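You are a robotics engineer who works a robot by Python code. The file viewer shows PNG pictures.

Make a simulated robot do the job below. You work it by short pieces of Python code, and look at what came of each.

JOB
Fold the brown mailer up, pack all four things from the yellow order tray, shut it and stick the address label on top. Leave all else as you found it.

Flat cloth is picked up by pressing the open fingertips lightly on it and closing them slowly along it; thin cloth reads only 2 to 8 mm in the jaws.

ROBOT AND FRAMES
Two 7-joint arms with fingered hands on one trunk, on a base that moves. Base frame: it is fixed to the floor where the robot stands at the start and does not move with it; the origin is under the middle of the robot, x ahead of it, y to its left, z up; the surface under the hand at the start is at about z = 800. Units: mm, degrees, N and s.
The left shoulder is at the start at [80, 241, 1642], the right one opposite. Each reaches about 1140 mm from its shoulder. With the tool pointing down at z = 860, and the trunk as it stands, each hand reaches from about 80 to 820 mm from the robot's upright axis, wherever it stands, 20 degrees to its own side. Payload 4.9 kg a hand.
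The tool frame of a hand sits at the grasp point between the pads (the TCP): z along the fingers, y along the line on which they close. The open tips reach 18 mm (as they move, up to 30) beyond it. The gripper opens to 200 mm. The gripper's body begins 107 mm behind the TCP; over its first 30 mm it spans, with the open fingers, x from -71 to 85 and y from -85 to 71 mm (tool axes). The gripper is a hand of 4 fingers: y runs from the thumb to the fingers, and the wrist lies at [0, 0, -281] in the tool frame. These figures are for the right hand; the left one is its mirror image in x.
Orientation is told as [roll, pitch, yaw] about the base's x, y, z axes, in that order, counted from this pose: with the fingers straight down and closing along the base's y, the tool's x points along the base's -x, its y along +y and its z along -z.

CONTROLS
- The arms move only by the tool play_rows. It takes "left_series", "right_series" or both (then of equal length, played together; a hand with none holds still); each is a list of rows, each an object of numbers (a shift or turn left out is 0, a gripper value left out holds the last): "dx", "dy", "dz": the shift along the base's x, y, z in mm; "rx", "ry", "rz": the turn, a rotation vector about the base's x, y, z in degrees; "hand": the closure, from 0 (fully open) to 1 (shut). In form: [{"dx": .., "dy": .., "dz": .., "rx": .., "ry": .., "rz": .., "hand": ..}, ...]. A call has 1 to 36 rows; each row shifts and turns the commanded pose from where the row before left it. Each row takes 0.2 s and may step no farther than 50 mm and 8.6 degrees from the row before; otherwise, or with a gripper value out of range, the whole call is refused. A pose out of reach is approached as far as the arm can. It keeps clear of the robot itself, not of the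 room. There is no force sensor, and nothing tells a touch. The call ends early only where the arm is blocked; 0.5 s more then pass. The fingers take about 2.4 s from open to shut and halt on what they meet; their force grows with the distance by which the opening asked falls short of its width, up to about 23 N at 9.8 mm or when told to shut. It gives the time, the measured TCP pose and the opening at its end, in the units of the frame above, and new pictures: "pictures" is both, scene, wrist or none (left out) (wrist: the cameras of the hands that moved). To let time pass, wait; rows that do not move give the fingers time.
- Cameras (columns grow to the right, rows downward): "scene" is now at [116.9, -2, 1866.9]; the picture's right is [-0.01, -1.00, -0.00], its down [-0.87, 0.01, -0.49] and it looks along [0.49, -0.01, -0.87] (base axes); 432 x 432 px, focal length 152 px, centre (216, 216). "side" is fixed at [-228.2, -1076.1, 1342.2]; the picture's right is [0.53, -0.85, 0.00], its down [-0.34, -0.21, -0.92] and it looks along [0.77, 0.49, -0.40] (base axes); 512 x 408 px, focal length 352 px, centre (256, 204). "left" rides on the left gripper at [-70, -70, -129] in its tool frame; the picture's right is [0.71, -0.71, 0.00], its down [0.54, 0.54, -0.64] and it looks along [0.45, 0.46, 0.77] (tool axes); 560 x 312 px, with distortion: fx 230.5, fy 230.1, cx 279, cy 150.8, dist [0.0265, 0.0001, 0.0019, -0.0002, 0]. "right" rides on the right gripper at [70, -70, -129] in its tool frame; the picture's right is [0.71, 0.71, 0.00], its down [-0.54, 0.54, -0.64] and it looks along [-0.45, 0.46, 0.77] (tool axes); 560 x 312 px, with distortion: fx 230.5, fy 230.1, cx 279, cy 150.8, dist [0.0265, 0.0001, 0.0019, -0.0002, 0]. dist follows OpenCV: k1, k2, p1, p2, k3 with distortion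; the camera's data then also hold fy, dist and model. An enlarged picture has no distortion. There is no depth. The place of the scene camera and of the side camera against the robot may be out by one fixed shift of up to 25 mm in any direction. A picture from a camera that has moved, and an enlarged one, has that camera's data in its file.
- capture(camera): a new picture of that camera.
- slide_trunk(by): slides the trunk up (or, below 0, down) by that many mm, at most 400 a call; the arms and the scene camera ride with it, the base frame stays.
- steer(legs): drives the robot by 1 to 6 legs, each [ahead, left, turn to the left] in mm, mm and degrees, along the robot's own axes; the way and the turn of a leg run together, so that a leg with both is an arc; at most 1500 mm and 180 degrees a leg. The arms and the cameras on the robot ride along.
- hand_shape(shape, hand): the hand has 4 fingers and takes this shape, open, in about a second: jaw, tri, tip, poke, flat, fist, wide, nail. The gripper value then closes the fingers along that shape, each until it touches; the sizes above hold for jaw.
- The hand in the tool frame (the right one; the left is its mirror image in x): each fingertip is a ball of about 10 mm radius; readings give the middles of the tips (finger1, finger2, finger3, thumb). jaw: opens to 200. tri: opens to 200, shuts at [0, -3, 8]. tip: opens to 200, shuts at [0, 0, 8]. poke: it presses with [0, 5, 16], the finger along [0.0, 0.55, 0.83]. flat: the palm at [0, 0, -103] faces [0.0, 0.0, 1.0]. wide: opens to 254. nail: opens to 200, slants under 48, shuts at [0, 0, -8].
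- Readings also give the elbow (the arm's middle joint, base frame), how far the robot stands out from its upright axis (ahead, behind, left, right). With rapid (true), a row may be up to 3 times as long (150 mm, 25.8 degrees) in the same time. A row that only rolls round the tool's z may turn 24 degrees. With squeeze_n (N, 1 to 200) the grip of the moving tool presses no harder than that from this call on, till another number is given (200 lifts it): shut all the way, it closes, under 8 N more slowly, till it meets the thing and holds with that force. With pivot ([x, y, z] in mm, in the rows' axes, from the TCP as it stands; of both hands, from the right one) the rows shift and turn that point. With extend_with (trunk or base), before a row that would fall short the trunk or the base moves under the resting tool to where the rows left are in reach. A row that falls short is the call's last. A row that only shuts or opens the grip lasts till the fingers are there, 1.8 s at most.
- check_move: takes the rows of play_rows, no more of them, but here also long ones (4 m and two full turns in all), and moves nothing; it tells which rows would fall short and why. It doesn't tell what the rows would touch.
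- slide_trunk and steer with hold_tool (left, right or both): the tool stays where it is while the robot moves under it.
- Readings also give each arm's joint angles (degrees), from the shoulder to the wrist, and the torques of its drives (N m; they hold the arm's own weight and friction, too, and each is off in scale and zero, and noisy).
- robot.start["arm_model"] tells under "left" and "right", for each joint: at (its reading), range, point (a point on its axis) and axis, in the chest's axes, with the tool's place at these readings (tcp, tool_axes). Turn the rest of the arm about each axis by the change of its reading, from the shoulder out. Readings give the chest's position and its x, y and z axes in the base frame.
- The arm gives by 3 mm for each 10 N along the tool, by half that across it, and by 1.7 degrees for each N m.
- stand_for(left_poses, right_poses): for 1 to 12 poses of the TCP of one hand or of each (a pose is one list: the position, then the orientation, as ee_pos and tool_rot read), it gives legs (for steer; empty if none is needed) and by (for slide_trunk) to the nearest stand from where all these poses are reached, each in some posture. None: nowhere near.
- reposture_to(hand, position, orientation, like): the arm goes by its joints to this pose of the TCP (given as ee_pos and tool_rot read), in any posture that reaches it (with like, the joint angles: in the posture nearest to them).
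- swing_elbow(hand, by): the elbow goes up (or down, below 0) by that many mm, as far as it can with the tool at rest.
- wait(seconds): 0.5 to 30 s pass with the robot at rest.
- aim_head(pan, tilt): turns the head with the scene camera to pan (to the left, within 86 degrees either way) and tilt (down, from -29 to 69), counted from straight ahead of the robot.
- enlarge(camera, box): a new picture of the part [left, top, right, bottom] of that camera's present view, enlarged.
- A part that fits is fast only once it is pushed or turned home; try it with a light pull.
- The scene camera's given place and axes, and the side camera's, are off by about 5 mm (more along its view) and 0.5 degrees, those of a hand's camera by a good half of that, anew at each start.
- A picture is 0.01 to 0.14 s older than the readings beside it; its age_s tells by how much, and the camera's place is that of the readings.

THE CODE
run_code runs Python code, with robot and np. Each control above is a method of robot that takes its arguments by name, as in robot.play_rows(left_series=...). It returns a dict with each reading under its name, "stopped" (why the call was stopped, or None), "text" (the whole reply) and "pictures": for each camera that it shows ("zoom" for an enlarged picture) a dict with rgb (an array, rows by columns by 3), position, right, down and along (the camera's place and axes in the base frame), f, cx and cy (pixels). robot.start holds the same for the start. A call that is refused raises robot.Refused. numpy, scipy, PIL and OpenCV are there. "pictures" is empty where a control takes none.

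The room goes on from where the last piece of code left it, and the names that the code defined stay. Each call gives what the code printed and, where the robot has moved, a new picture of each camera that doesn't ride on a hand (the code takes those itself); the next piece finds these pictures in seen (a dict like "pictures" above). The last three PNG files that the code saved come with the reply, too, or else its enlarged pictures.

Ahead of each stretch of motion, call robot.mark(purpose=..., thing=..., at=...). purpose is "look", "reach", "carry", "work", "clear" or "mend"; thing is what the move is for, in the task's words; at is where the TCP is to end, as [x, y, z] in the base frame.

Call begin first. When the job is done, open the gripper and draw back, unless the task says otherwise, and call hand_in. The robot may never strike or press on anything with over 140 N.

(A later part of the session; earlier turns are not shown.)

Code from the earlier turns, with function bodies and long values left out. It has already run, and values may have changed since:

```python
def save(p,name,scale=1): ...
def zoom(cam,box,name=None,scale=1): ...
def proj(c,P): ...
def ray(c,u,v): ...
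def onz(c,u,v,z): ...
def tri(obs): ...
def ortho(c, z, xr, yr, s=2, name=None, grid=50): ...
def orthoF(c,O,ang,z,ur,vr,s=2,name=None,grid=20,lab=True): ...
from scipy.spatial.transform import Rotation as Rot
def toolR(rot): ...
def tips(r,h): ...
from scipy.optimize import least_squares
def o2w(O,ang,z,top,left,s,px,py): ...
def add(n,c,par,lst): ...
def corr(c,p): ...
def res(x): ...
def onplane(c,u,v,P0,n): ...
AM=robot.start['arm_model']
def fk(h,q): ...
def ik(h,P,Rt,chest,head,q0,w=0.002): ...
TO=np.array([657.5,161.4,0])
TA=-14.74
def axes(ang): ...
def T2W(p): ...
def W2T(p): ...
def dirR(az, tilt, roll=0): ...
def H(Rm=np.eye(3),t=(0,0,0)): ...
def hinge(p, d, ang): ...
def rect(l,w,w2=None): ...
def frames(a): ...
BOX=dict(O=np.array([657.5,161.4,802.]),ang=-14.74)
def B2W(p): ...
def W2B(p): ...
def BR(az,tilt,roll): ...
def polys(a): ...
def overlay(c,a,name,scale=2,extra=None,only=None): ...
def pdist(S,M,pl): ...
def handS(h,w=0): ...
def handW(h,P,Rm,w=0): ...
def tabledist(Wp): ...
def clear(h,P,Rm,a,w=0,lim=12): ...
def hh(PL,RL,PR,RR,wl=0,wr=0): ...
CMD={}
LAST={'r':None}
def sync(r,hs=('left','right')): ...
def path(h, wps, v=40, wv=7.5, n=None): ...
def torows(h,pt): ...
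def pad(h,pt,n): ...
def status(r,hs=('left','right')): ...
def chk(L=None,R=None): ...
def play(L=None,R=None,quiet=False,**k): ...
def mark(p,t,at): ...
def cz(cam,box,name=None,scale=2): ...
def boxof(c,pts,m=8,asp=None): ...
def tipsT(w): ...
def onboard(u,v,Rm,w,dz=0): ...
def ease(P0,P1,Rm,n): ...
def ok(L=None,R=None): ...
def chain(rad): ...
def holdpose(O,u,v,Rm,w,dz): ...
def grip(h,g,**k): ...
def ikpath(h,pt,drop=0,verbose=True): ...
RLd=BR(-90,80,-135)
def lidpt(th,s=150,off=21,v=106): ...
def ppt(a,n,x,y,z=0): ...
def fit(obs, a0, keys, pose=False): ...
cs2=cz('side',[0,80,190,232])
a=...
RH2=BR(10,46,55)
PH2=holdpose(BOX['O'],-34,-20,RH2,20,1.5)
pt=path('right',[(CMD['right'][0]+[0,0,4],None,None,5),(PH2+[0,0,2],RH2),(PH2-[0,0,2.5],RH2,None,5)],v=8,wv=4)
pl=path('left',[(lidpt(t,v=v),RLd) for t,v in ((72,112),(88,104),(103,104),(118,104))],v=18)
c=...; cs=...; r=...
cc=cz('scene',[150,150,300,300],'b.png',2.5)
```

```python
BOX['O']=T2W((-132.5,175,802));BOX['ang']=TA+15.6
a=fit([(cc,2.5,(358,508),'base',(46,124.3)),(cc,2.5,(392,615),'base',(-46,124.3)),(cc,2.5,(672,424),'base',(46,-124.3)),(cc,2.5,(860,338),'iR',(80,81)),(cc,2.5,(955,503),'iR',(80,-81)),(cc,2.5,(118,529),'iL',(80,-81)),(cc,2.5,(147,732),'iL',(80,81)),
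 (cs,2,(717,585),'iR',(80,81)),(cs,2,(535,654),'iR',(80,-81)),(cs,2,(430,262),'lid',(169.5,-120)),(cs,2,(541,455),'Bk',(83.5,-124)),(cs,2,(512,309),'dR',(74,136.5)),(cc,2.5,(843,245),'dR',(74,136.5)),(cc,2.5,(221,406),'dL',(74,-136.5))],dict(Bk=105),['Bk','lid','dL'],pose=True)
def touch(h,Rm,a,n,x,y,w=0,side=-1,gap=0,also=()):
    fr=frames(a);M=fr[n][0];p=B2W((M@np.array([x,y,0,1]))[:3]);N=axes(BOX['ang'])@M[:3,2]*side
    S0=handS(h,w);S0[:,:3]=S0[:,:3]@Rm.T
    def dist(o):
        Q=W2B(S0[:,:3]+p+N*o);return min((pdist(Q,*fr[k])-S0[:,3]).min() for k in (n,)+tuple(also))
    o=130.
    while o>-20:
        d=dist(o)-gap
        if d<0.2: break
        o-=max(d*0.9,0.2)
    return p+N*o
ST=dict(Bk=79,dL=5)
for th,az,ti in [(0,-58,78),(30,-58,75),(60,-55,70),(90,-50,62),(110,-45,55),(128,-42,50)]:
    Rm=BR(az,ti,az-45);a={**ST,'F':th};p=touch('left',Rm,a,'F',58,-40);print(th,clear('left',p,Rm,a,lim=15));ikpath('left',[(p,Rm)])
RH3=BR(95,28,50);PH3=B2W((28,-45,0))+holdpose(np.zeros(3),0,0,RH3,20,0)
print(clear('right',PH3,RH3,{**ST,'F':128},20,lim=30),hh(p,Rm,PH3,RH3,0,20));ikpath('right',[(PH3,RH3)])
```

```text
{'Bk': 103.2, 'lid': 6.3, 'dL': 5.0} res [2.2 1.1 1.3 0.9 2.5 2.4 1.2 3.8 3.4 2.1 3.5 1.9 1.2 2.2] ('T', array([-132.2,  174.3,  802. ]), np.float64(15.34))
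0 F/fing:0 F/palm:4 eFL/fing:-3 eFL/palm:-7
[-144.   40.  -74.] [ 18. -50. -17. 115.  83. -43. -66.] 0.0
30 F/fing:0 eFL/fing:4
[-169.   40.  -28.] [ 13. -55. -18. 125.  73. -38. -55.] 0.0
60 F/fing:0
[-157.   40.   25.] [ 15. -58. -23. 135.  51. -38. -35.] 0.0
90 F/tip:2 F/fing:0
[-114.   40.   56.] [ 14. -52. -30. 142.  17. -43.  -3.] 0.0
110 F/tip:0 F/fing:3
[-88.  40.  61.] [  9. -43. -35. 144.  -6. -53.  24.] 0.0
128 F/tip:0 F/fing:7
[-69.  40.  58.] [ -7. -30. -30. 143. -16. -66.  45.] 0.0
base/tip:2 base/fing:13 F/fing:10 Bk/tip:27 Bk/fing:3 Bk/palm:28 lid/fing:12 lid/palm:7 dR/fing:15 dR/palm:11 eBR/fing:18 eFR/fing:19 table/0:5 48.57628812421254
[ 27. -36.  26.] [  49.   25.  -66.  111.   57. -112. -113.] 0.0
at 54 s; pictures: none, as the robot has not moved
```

```python
def margin(h,p,Rm,ch,head):
    best=None;rg=np.array(AM[h]['range']);sg=1 if h=='left' else -1
    C=axes(head);Pl=C.T@(p-ch);Rl=C.T@Rm;mid=rg.mean(1);half=(rg[:,1]-rg[:,0])/2
    def f(q):
        pp,Rq,_=fk(h,q);x=(q-mid)/half
        return np.r_[pp-Pl,np.degrees(Rot.from_matrix(Rq@Rl.T).as_rotvec())*3,0.5*x**5]
    s=least_squares(f,np.array([10,10,0,90,40,-80,-20 if h=='left' else -100.]),max_nfev=40)
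    return round(float((half-np.abs(s.x-mid)).min())-np.linalg.norm(s.fun[:6]))
RH3=BR(75,26,30);PH3=B2W((34,-45,0))+holdpose(np.zeros(3),0,0,RH3,20,0)
print(clear('right',PH3,RH3,{**ST,'F':128},20,lim=30))
tests=[('right',PH3,RH3)]
for p,az,ti in [((-144,40,-74),-58,78),((-69,40,58),-42,50),((-115,185,45),-60,55),((-30,110,45),-100,55),((125,185,45),-105,62),((0,270,-50),-80,80),((0,160,150),-90,65),((0,60,110),-90,25),((0,125,50),-60,15)]:
    tests.append(('left',B2W(p),BR(az,ti,az-45)))
for stand,hd,z in [((-720,180),0,1300),((-720,180),0,1420),((-720,100),10,1420),((-720,140),5,1500),((-680,140),5,1450)]:
    ch=T2W((stand[0],stand[1],z))+axes(TA+hd)@np.array([6,0,0]);print(stand,hd,z,[margin(h,p,Rm,ch,TA+hd) for h,p,Rm in tests])
```

```text
base/tip:2 base/fing:14 F/fing:-3 Bk/tip:20 Bk/fing:3 lid/fing:3 lid/palm:19 dR/fing:30 dR/palm:23 eBR/fing:24 eFR/fing:24 table/0:5
(-720, 180) 0 1300 [10, 30, 7, 4, 25, 38, 29, 21, 24, 10]
(-720, 180) 0 1420 [26, 35, 21, 20, 17, 20, 37, 16, 0, 11]
(-720, 100) 10 1420 [25, 39, 23, 25, 34, 14, 28, 23, 21, 12]
(-720, 140) 5 1500 [33, 41, 33, 34, 29, 34, 21, 22, 6, 21]
(-680, 140) 5 1450 [0, 34, 23, 24, 31, 36, 7, 35, 3, 15]
at 54 s; pictures: none, as the robot has not moved
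```

```python
print(W2B(CMD['left'][0]).round(0))
Rb=BR(-100,78,-145)
pl=path('left',[(B2W((125,100,140)),None,None,25),(B2W((165,150,130)),Rb,None,25),(B2W((150,225,125)),BR(-92,76,-137))],v=32)
for p,q,g in pl: print(W2B(p).round(0),clear('left',p,q,ST,lim=15))
mark('clear','brown mailer',pl[-1][0])
if ok(L=pl):
    r=play(L=pl)
    def legto(Tu,Tv,hd):
        x,y,h0=LAST['r']['robot x, y, heading'];D=(axes(h0).T@(T2W((Tu,Tv,0))-[x,y,0]))[:2];th=np.radians(TA+hd-h0)
        V=np.eye(2) if abs(th)<1e-3 else np.array([[np.sin(th),-(1-np.cos(th))],[1-np.cos(th),np.sin(th)]])/th
        l=np.linalg.solve(V,D);return [float(l[0]),float(l[1]),float(np.degrees(th))]
    cs=cz('side',[0,80,190,232]);overlay(cs,ST,'a.png',2)
    cc=cz('scene',[150,150,300,300]);overlay(cc,ST,'b.png',2.5)
```

```text
[ 85.  83. 141.]
[109.  91. 141.] lid/tip:-10 lid/fing:-2 dL/tip:11 dL/fing:2 dL/palm:-10
[129. 103. 140.] lid/tip:-12 lid/fing:-10 dL/tip:-5 dL/fing:-13 dL/palm:8
[148. 119. 136.] lid/tip:5 lid/fing:3 dL/tip:4 dL/fing:-14
[163. 139. 132.] dL/fing:1
[165. 162. 129.] dL/fing:5
[161. 191. 127.] 
[150. 225. 125.] 
left B [150.9 226.4 122.2] err [ 0.9  1.4 -2.8] rot 0.3 w 0.3 q [-0.2, 8.6, 30.7, 106.5, 79.1, -112.6, -24.9] tq [1.09, 11.85, -0.79, 9.21, 2.34, 0.77, 0.34] 
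   tips [[-10.0, 1.1, 8.6], [-0.1, 11.1, 8.3], [10.3, 0.6, 9.6], [-0.5, -8.8, 8.6]]
t 56.1 stopped None
at 56 s; pictures: scene, side, a.png, b.png
```

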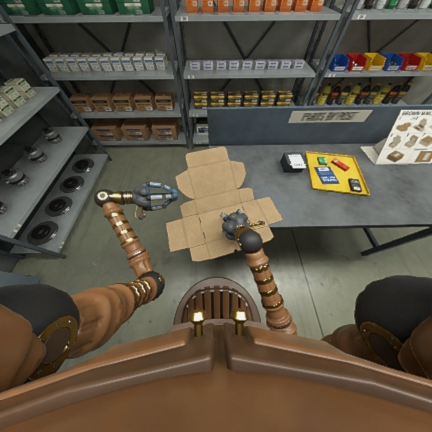

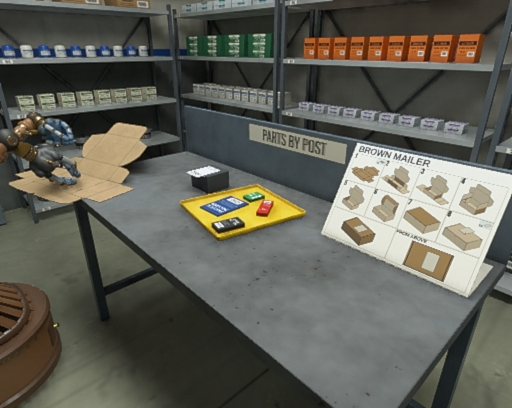

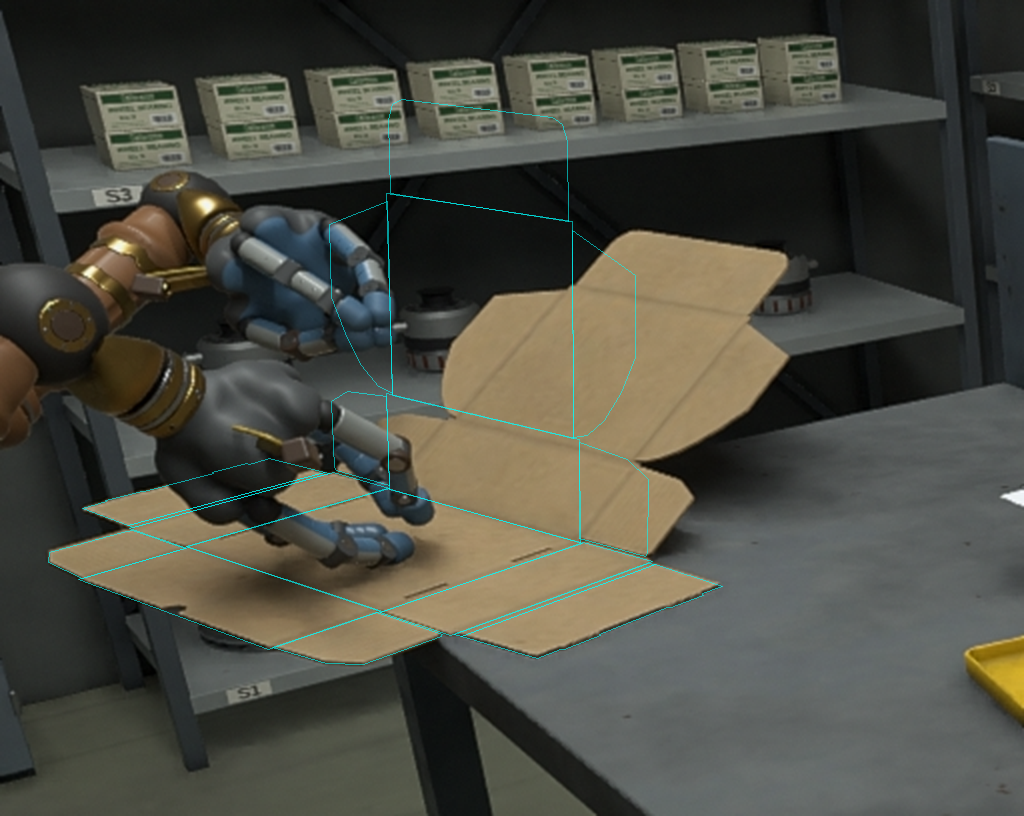

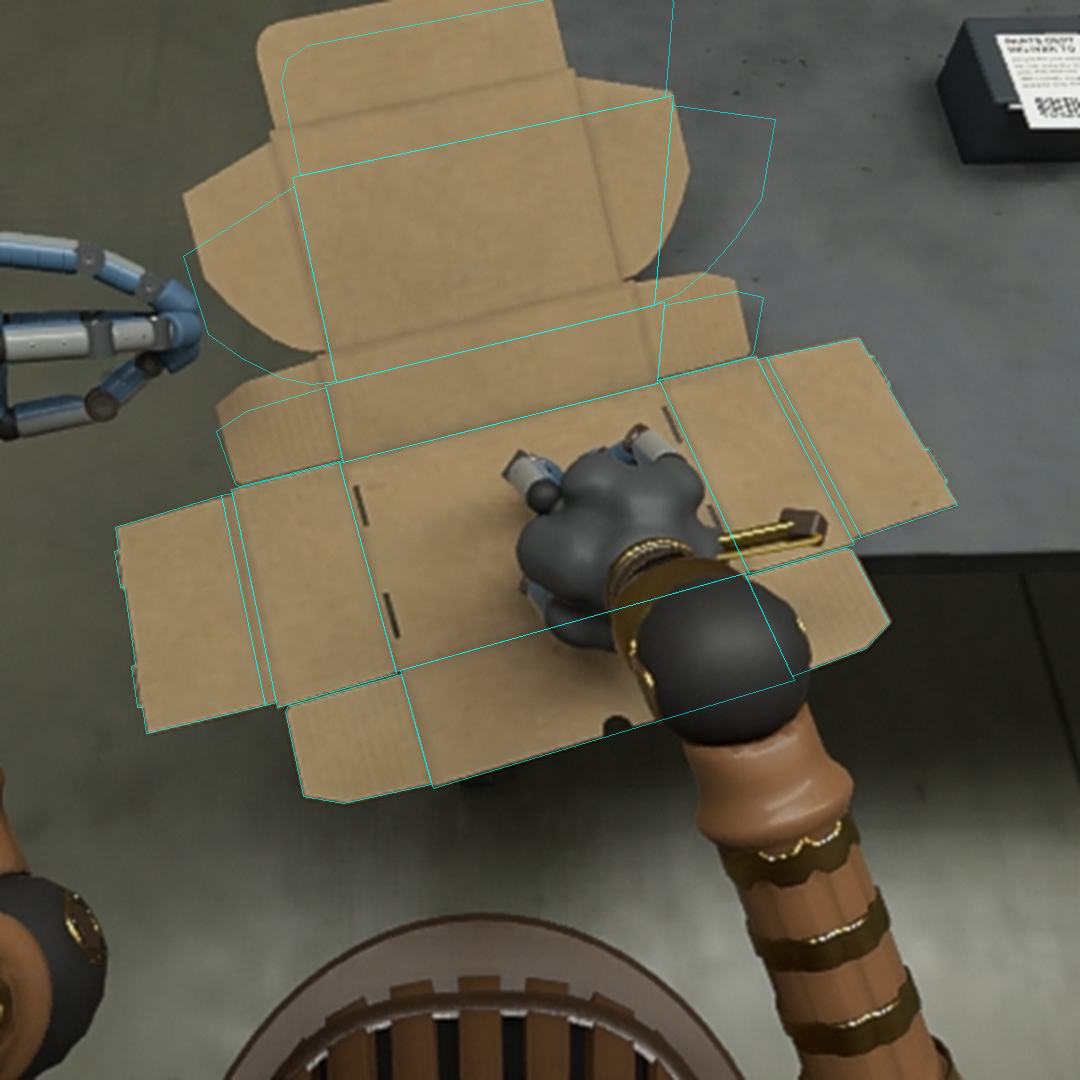

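```python
a=fit([(cs,2,(750,316),'lid',(169.5,-120)),(cs,2,(638,463),'Bk',(83.5,-124)),(cs,2,(573,287),'lid',(169.5,120)),(cc,2.5,(573,69),'lid',(169.5,-120)),(cc,2.5,(183,194),'dL',(74,-136.5)),(cs,2,(494,296),'dL',(74,-136.5)),(cs,2,(788,356),'dR',(74,136.5)),(cc,2.5,(673,93),'dR',(74,136.5)),(cs,2,(693,498),'eBR',(82,65)),(cs,2,(785,257),'tuck',(75,-103))],dict(Bk=40),['Bk','lid','dL','dR','tuck','eBR'])
ST=a
cs=cz('side',[0,80,190,232]);overlay(cs,ST,'a.png',2)
```

```text
{'Bk': 35.0, 'lid': -1.7, 'dL': 5.5, 'dR': 0.6, 'tuck': -0.1, 'eBR': 0.8} res [2.5 0.4 2.2 1.4 1.2 2.1 2.4 1.7 1.3 3.9]
at 56 s; pictures: a.png
```

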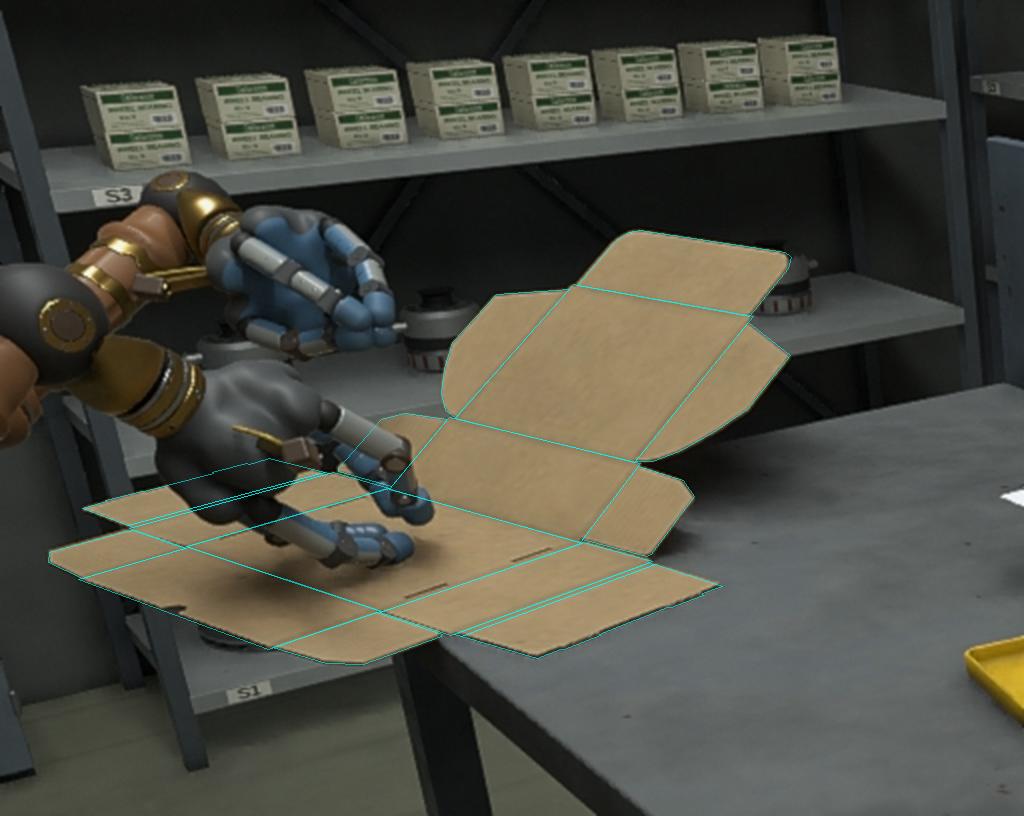

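```python
def lidpose(th,az,ti,s,v,gap=0):
    Rm=BR(az,ti,az-45);a={**ST,'Bk':th,'lid':0}
    return touch('left',Rm,a,'lid',s-83.5,v,also=('dL','Bk','eBL'),gap=gap),Rm
keys=[(35,-100,82,160,110,8),(55,-103,82,155,95,0),(80,-106,80,150,70,0),(105,-106,72,145,50,0),(130,-102,62,135,45,0),(155,-96,52,122,40,0),(173,-92,46,112,40,0)]
LP=[lidpose(*k) for k in keys]
RH4=BR(78,22,33);PH4=B2W((0,-262,0))+holdpose(np.zeros(3),0,0,RH4,100,0)
for k,(p,Rm) in zip(keys,LP):
    a={**ST,'Bk':k[0],'lid':0};print(k[0],clear('left',p,Rm,a,lim=10),'|',clear('right',PH4,RH4,a,100,lim=25),hh(p,Rm,PH4,RH4,0,100).round())
ikpath('left',LP);ikpath('right',[(PH4,RH4)])
print(W2B(PH4+tipsT(100)@RH4.T).round())
```

```text
35 dL/fing:8 | tR/tip:22 iR/tip:2 iR/fing:21 table/0:5 333.0
55 lid/fing:9 dL/fing:0 | tR/tip:22 iR/tip:2 iR/fing:21 table/0:5 299.0
80 lid/fing:0 dL/fing:1 | eBR/tip:22 eBR/fing:19 tR/tip:22 iR/tip:2 iR/fing:21 table/0:5 254.0
105 dL/cam:0 | dR/fing:22 dR/palm:19 eBR/tip:-6 eBR/fing:-9 tR/tip:22 iR/tip:2 iR/fing:21 table/0:5 225.0
130 lid/fing:0 dL/fing:4 | dR/fing:-2 dR/palm:21 eBR/tip:-3 eBR/fing:16 tR/tip:22 iR/tip:2 iR/fing:21 table/0:5 201.0
155 lid/tip:4 lid/fing:0 dL/fing:8 | dR/tip:-11 dR/fing:1 eBR/tip:18 tR/tip:22 iR/tip:2 iR/fing:21 table/0:5 186.0
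173 Bk/tip:9 Bk/fing:8 lid/tip:0 lid/fing:1 | dR/tip:21 tR/tip:22 iR/tip:2 iR/fing:21 table/0:5 186.0
[259. 110.  31.] [  -1.   25.   24.   66.   71. -106.  -48.] 0.0
[225.  95.  91.] [  -4.   22.   24.   79.   75. -108.  -38.] 0.0
[160.  70. 138.] [  -9.   17.   22.   94.   79. -108.  -27.] 0.0
[107.  50. 154.] [ -12.   13.   20.  107.   74. -108.  -19.] 0.0
[ 32.  45. 129.] [ -15.    3.   16.  123.   65. -104.  -12.] 0.0
[-11.  40.  78.] [-19.  -5.  12. 130.  51. -99.  -8.] 0.0
[-22.  40.  35.] [-21.  -9.   9. 130.  42. -95.  -5.] 0.0
[   8. -226.   35.] [  69.   32.  -70.  112.   57. -112. -113.] 0.0
[[ -41. -253.   12.]
 [ -25. -176.   44.]
 [  58. -194.   44.]
 [  41. -271.   12.]]
at 56 s; pictures: none, as the robot has not moved
```

```python
def lidpose(th,az,ti,s,v,ro,gap=0):
    Rm=BR(az,ti,az+ro);a={**ST,'Bk':th,'lid':0}
    return touch('left',Rm,a,'lid',s-83.5,v,also=('dL','Bk','eBL'),gap=gap),Rm
keys=[(35,-100,82,160,112,-5,8),(55,-102,82,155,106,25,0),(80,-106,80,150,85,45,0),(105,-106,72,145,55,45,0),(130,-102,62,135,45,45,0),(155,-96,52,122,40,45,0),(173,-92,46,112,40,45,0)]
LP=[lidpose(*k) for k in keys]
RH4=BR(84,24,39);PH4=B2W((0,-282,0))+holdpose(np.zeros(3),0,0,RH4,44,0)
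for k,(p,Rm) in zip(keys,LP):
    a={**ST,'Bk':k[0],'lid':0};print(k[0],clear('left',p,Rm,a,lim=10),'|',clear('right',PH4,RH4,a,44,lim=25),hh(p,Rm,PH4,RH4,0,44).round())
ikpath('left',LP);ikpath('right',[(PH4,RH4)])
print(W2B(PH4+tipsT(44)@RH4.T).round())
pt=path('right',[(CMD['right'][0]+[0,0,22],None,0.78,15),(PH4+[0,0,26],RH4,0.78),(PH4-[0,0,5],RH4,0.78,10)],v=32,wv=7)
pl=path('left',[(B2W((232,232,70)),BR(-96,80,-96-25)),(B2W((262,190,25)),BR(-100,82,-100-12)),LP[0]],v=25)
for p,q,g in pl: print(W2B(p).round(0),clear('left',p,q,ST,lim=12))
for p,q,g in pt: print(W2B(p).round(0),clear('right',p,q,ST,44,lim=12))
print(ok(L=pl,R=pt))
```

```text
35 dL/fing:8 | tR/tip:24 iR/tip:2 iR/fing:17 table/0:5 377.0
55 dL/fing:0 | tR/tip:24 iR/tip:2 iR/fing:17 table/0:5 353.0
80 lid/fing:3 dL/fing:0 | tR/tip:24 iR/tip:2 iR/fing:17 table/0:5 315.0
105 lid/fing:0 dL/fing:0 | tR/tip:24 iR/tip:2 iR/fing:17 table/0:5 271.0
130 lid/fing:0 dL/fing:4 | eBR/tip:23 eBR/fing:22 tR/tip:24 iR/tip:2 iR/fing:17 table/0:5 256.0
155 lid/tip:4 lid/fing:0 dL/fing:8 | eBR/tip:22 tR/tip:24 iR/tip:2 iR/fing:17 table/0:5 240.0
173 Bk/tip:9 Bk/fing:8 lid/tip:0 lid/fing:1 | tR/tip:24 iR/tip:2 iR/fing:17 table/0:5 244.0
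[256. 112.  35.] [  -2.   25.   27.   68.   71. -107.   -7.] 0.0
[224. 106.  91.] [  -6.   22.   29.   80.   74. -109.   33.] 0.0
[159.  85. 138.] [ -11.   17.   28.   95.   78. -111.   63.] 0.0
[ 89.  55. 149.] [ -16.   11.   25.  110.   74. -108.   71.] 0.0
[ 32.  45. 129.] [ -20.    3.   21.  123.   64. -104.   78.] 0.0
[-11.  40.  78.] [-24.  -6.  16. 130.  51. -98.  83.] 0.0
[-22.  40.  35.] [-26.  -9.  14. 130.  42. -94.  85.] 0.0
[   2. -265.   29.] [  70.   34.  -69.  106.   62. -112. -122.] 0.0
[[ -23. -280.   12.]
 [ -18. -239.   30.]
 [  27. -243.   30.]
 [  23. -284.   12.]]
[175. 229. 112.] 
[197. 231.  99.] 
[216. 232.  85.] 
[232. 232.  70.] 
[246. 224.  51.] 
[258. 206.  32.] 
[262. 186.  25.] 
[261. 165.  26.] 
[260. 140.  28.] 
[256. 112.  35.] dL/fing:5
[ -7. -21.  44.] 
[ -7. -23.  49.] 
[ -6. -41.  51.] 
[ -5. -73.  52.] 
[  -4. -115.   53.] 
[  -2. -159.   54.] 
[  -0. -202.   54.] 
[   1. -237.   54.] 
[   2. -260.   54.] 
[   2. -265.   54.] 
[   2. -265.   48.] 
[   2. -265.   36.] iR/tip:10
[   2. -265.   24.] iR/tip:-3 iR/fing:12 table/0:0
True
at 56 s; pictures: scene, side
```

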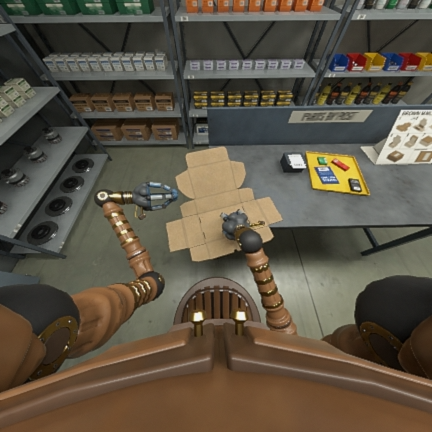

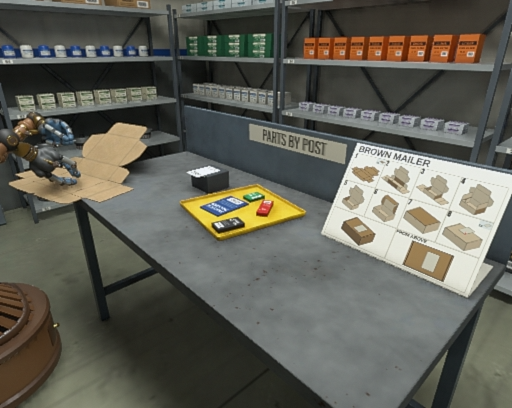

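```python
mark('mend','brown mailer',LP[0][0])
r=play(L=pl,R=pt)
cs=cz('side',[0,80,190,232]);overlay(cs,ST,'a.png',2)
```

```text
left B [257.1 113.5  34.8] err [ 0.9  1.5 -0.3] rot 0.4 w 0.3 q [4.7, 23.7, 15.4, 68.6, 76.1, -104.0, -5.4] tq [1.41, 17.94, -0.54, 9.48, 2.47, 0.35, 0.31] 
   tips [[-10.0, 1.1, 8.6], [-0.1, 11.1, 8.3], [10.3, 0.6, 9.6], [-0.5, -8.8, 8.6]]
right B [   1.9 -267.3   28.7] err [ 0.1 -2.6  5.2] rot 0.4 w 44.2 q [-103.8, -48.9, 94.3, 107.4, 74.0, -96.9, -115.9] tq [-0.96, -22.35, 3.74, 4.34, 0.02, -0.67, -0.01] 
   tips [[29.3, 0.5, 7.5], [0.1, 32.2, 7.5], [-30.5, 0.1, 7.8], [0.6, -28.8, 8.2]]
t 63.5 stopped None
at 63 s; pictures: scene, side, a.png
```

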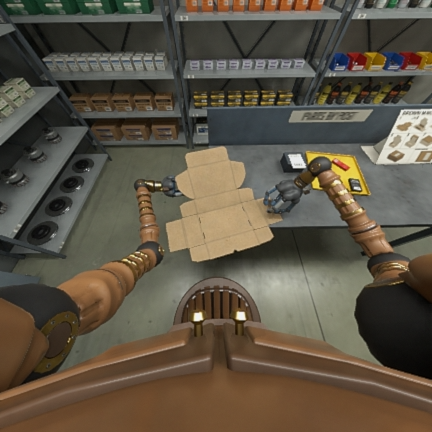

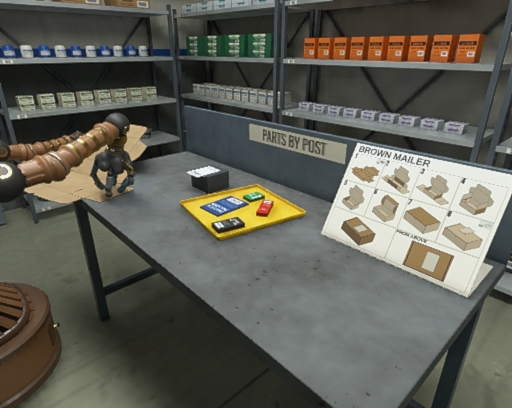

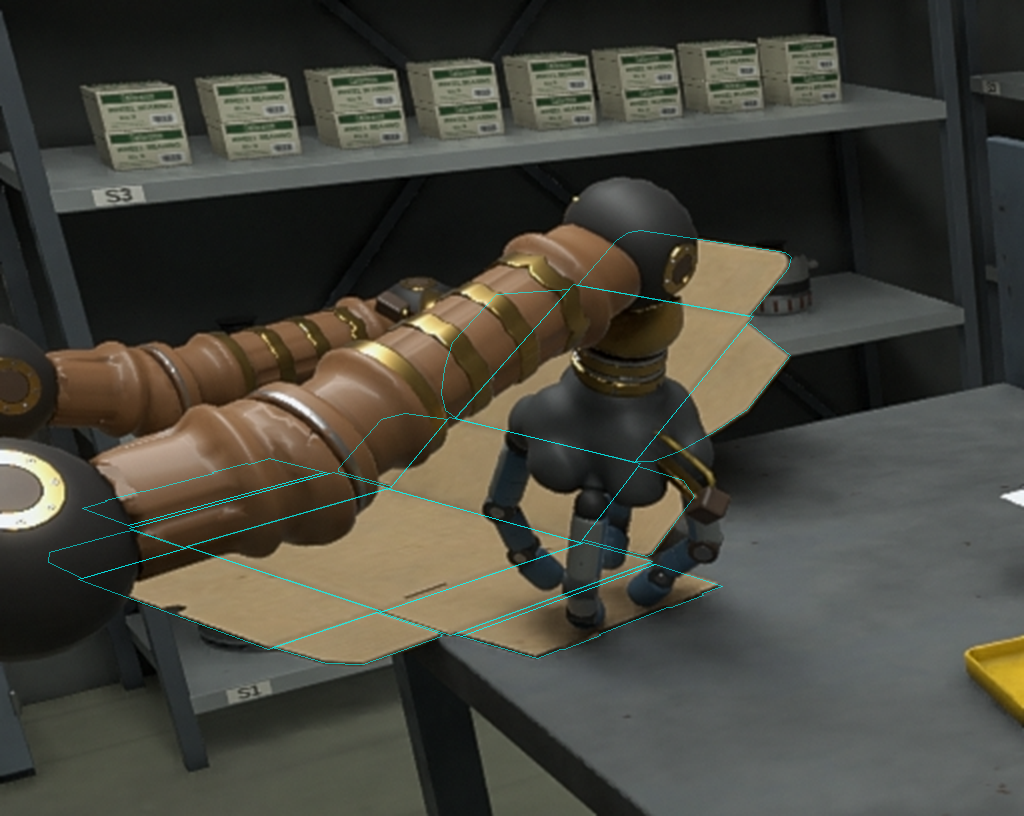

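```python
pl=path('left',LP[1:5],v=24)
mark('work','brown mailer',LP[-1][0])
if ok(L=pl):
    r=play(L=pl)
    a={**ST,'Bk':130,'lid':0}
    cs=cz('side',[0,80,190,232]);overlay(cs,a,'a.png',2)
    cc=cz('scene',[150,150,300,300]);overlay(cc,a,'b.png',2.5)
```

```text
left B [ 32.   44.6 131.8] err [-0.1 -0.4  2.7] rot 0.3 w 0.3 q [-8.2, 2.5, 9.3, 123.4, 65.3, -104.3, 78.1] tq [1.6, 9.78, 0.56, 8.97, 1.96, 0.89, 0.39] 
   tips [[-10.0, 1.1, 8.6], [-0.1, 11.1, 8.3], [10.3, 0.6, 9.6], [-0.5, -8.8, 8.6]]
t 66.9 stopped None
at 67 s; pictures: scene, side, a.png, b.png
```

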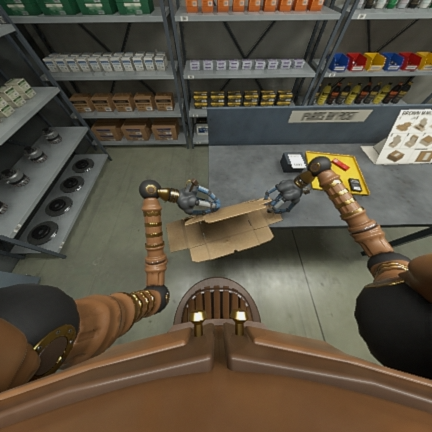

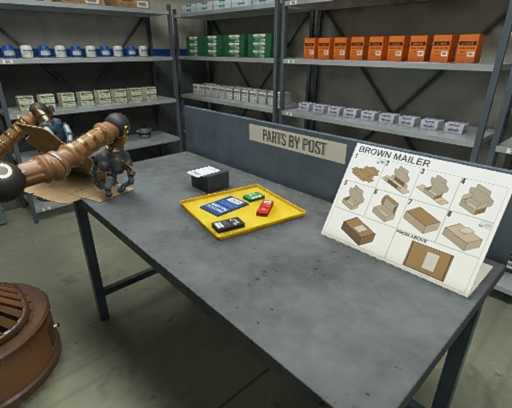

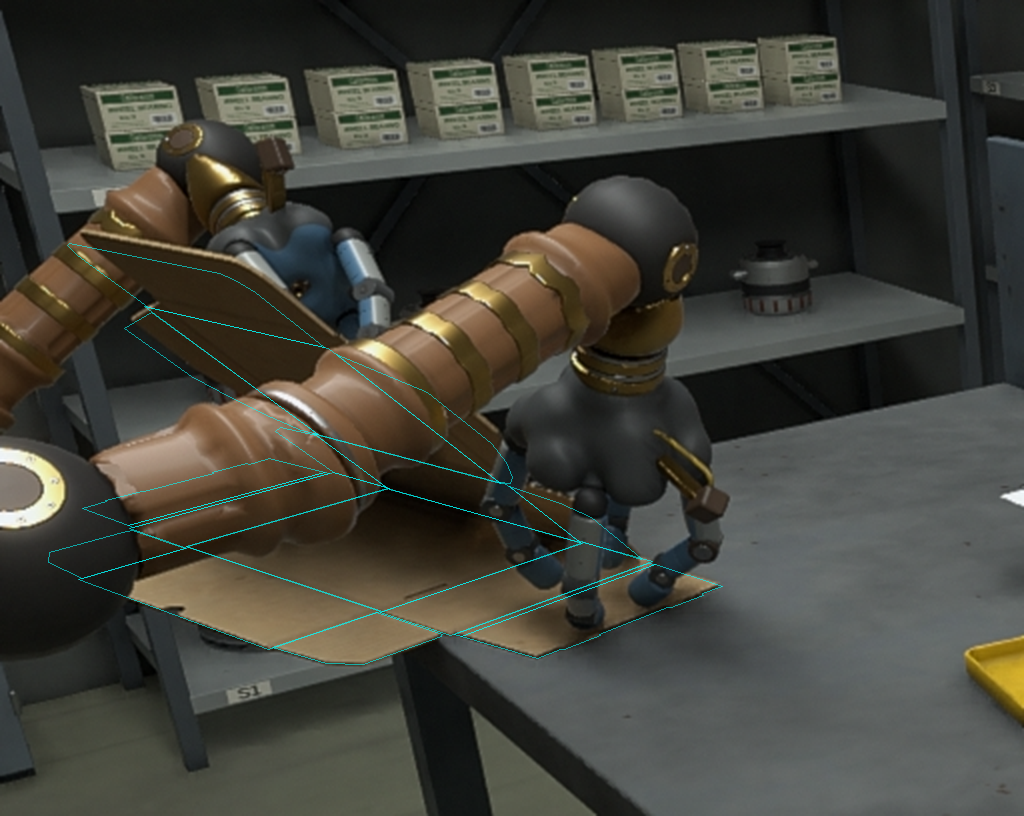

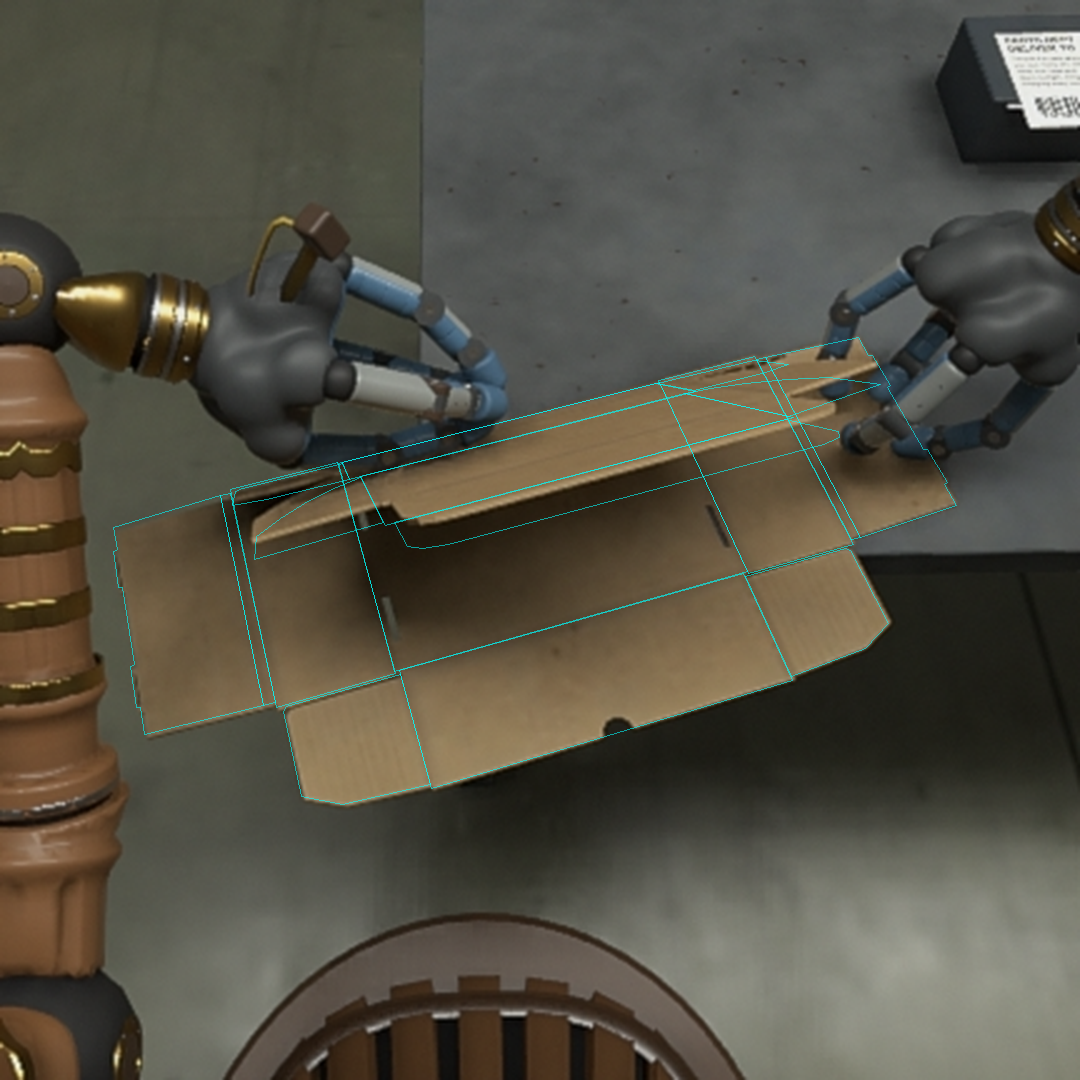

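```python
r=play(L=path('left',[LP[5]],v=20))
a={**ST,'Bk':152,'lid':0}
cs=cz('side',[0,110,150,230]);overlay(cs,a,'a.png',2)
cc=cz('scene',[150,150,300,300]);overlay(cc,a,'b.png',2.5)
c=robot.capture(camera='right')['pictures']['right'];overlay(c,a,'c.png',2)
```

```text
left B [-10.3  40.1  80.4] err [0.9 0.1 2.7] rot 0.1 w 0.3 q [-11.9, -5.2, 5.4, 130.5, 50.6, -100.0, 82.2] tq [0.05, 4.17, -1.61, 7.27, 0.88, 0.09, 0.36] 
   tips [[-10.8, 1.2, 8.9], [-1.2, 11.2, 9.8], [8.7, 0.9, 8.5], [-0.5, -8.8, 8.6]]
t 68.1 stopped None
at 69 s; pictures: scene, side, a.png, b.png, c.png
```

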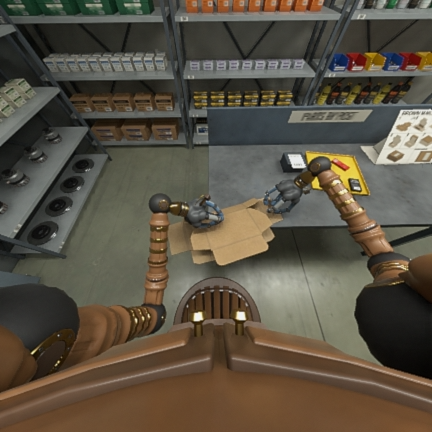

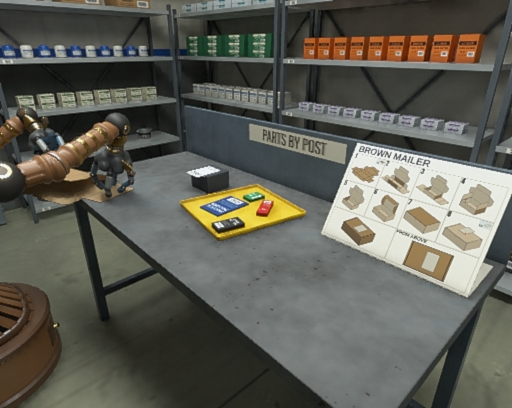

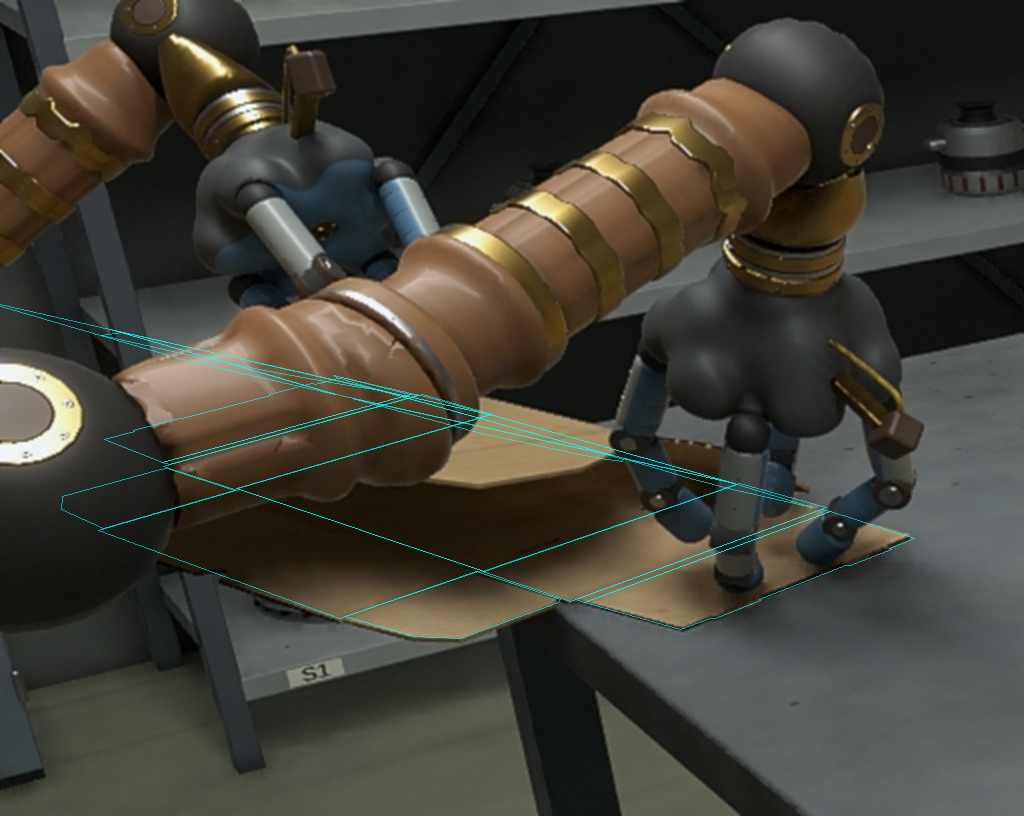

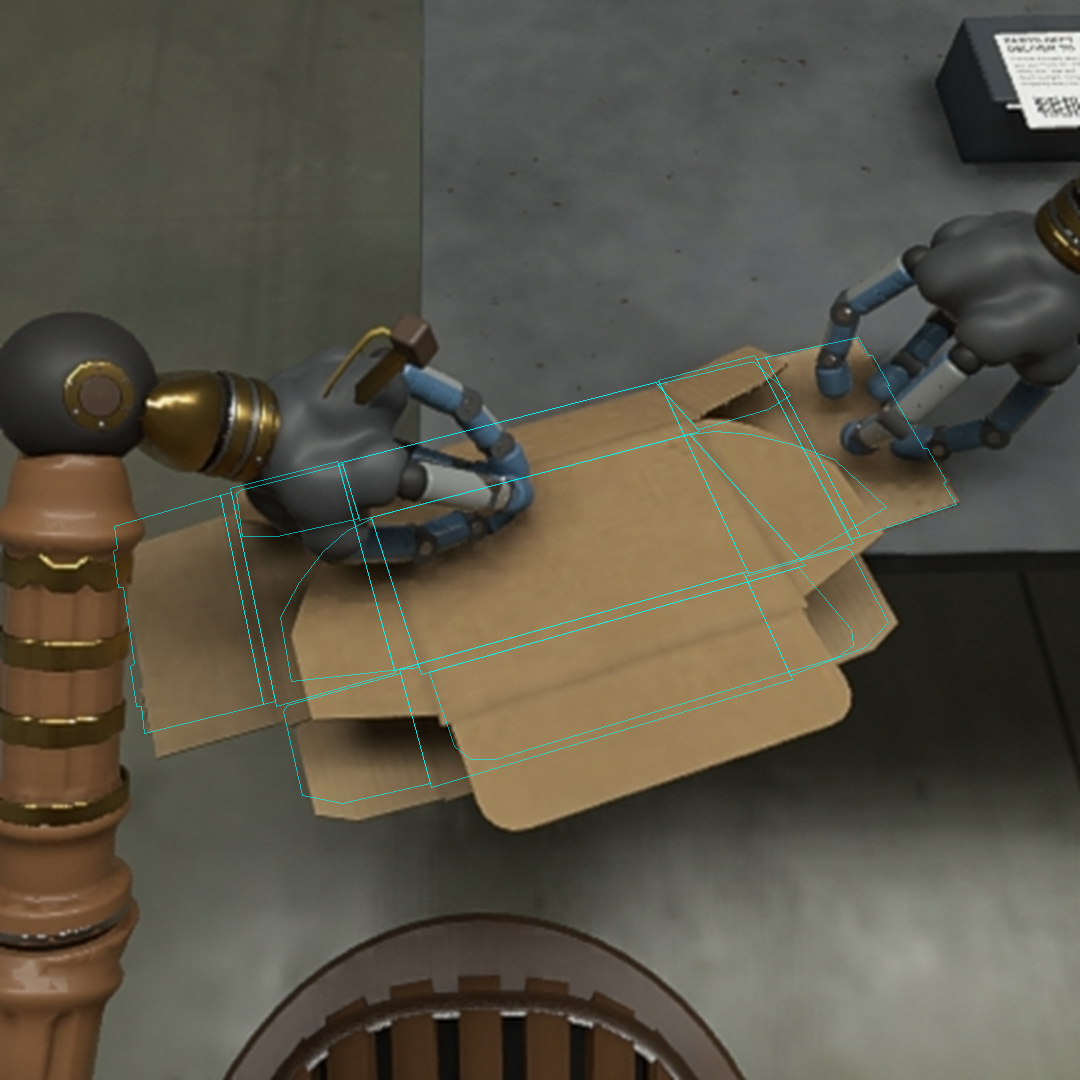

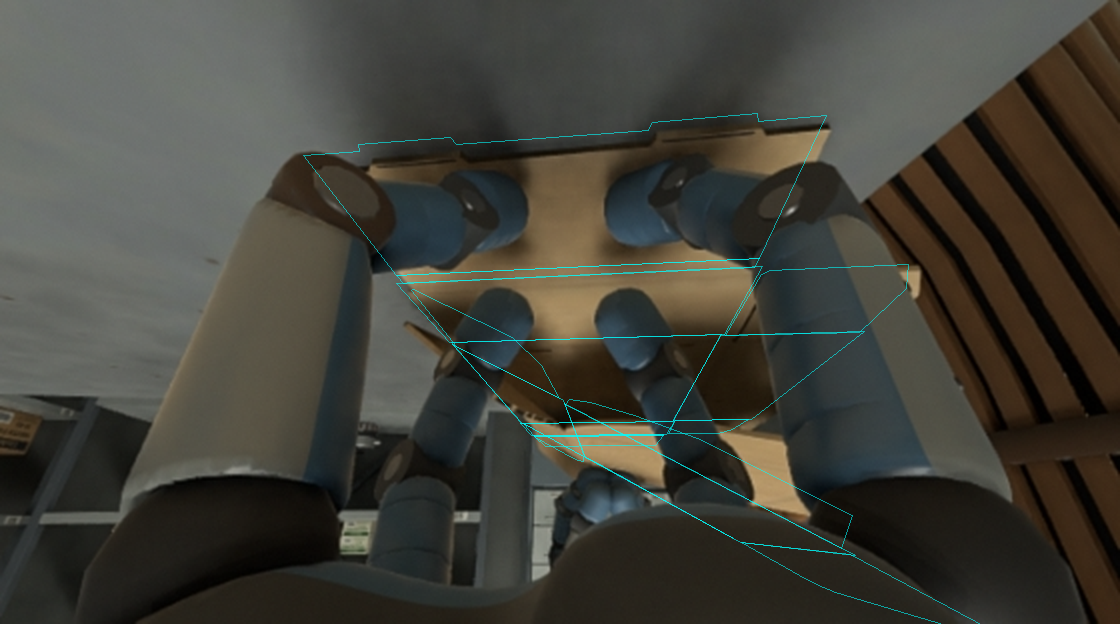

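```python
a=fit([(cc,2.5,(157,757),'iL',(80,81)),(cc,2.5,(957,503),'iR',(80,-81)),(cc,2.5,(897,622),'eFR',(82,-65)),(cc,2.5,(316,812),'eFL',(82,65)),(cs,2,(912,537),'iR',(80,81)),(cs,2,(682,628),'iR',(80,-81)),
 (cc,2.5,(806,607),'lid',(169.5,-120,-3)),(cc,2.5,(441,724),'lid',(169.5,120,-3)),(cc,2.5,(883,533),'dR',(74,136.5,-3)),(cc,2.5,(311,718),'dL',(74,-136.5,-3)),(cc,2.5,(697,421),'Bk',(83.5,-124,-3)),(cs,2,(487,485),'dR',(74,136.5,-3)),(cs,2,(577,470),'dR',(74,74,-3)),(cc,2.5,(786,365),'eBR',(82,65,-3))],{**ST,'Bk':135,'lid':30},['Bk','lid','eBR'],pose=True)
back=[lidpose(*k) for k in [(130,-102,62,135,45,45,0),(105,-106,72,145,55,45,0),(82,-106,80,150,75,45,0)]]
pl=path('left',back,v=24)
mark('clear','brown mailer',pl[-1][0])
if ok(L=pl):
    r=play(L=pl)
    a={**ST,'Bk':85,'lid':18}
    cs=cz('side',[0,80,190,232]);overlay(cs,a,'a.png',2)
    cc=cz('scene',[150,150,300,300]);overlay(cc,a,'b.png',2.5)
    c=robot.capture(camera='left')['pictures']['left'];overlay(c,a,'c.png',2)
```

```text
{'Bk': 143.4, 'lid': 26.2, 'eBR': -8.9} res [2.7 1.5 0.7 1.5 1.4 2.5 1.1 0.7 1.4 1.9 2.4 4.5 2.4 0.9] ('T', array([-139.1,  171.6,  802. ]), np.float64(17.02))
left B [153.7  74.3 139. ] err [-0.1 -0.7 -1.5] rot 0.3 w 0.3 q [-1.8, 13.1, 14.3, 99.4, 81.8, -105.2, 65.5] tq [1.11, 13.91, -0.17, 9.43, 2.37, 0.87, 0.39] 
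   tips [[-9.9, 0.8, 9.3], [0.2, 10.9, 8.9], [10.0, 0.2, 8.4], [-0.5, -8.8, 8.6]]
t 71.5 stopped None
at 72 s; pictures: scene, side, a.png, b.png, c.png
```

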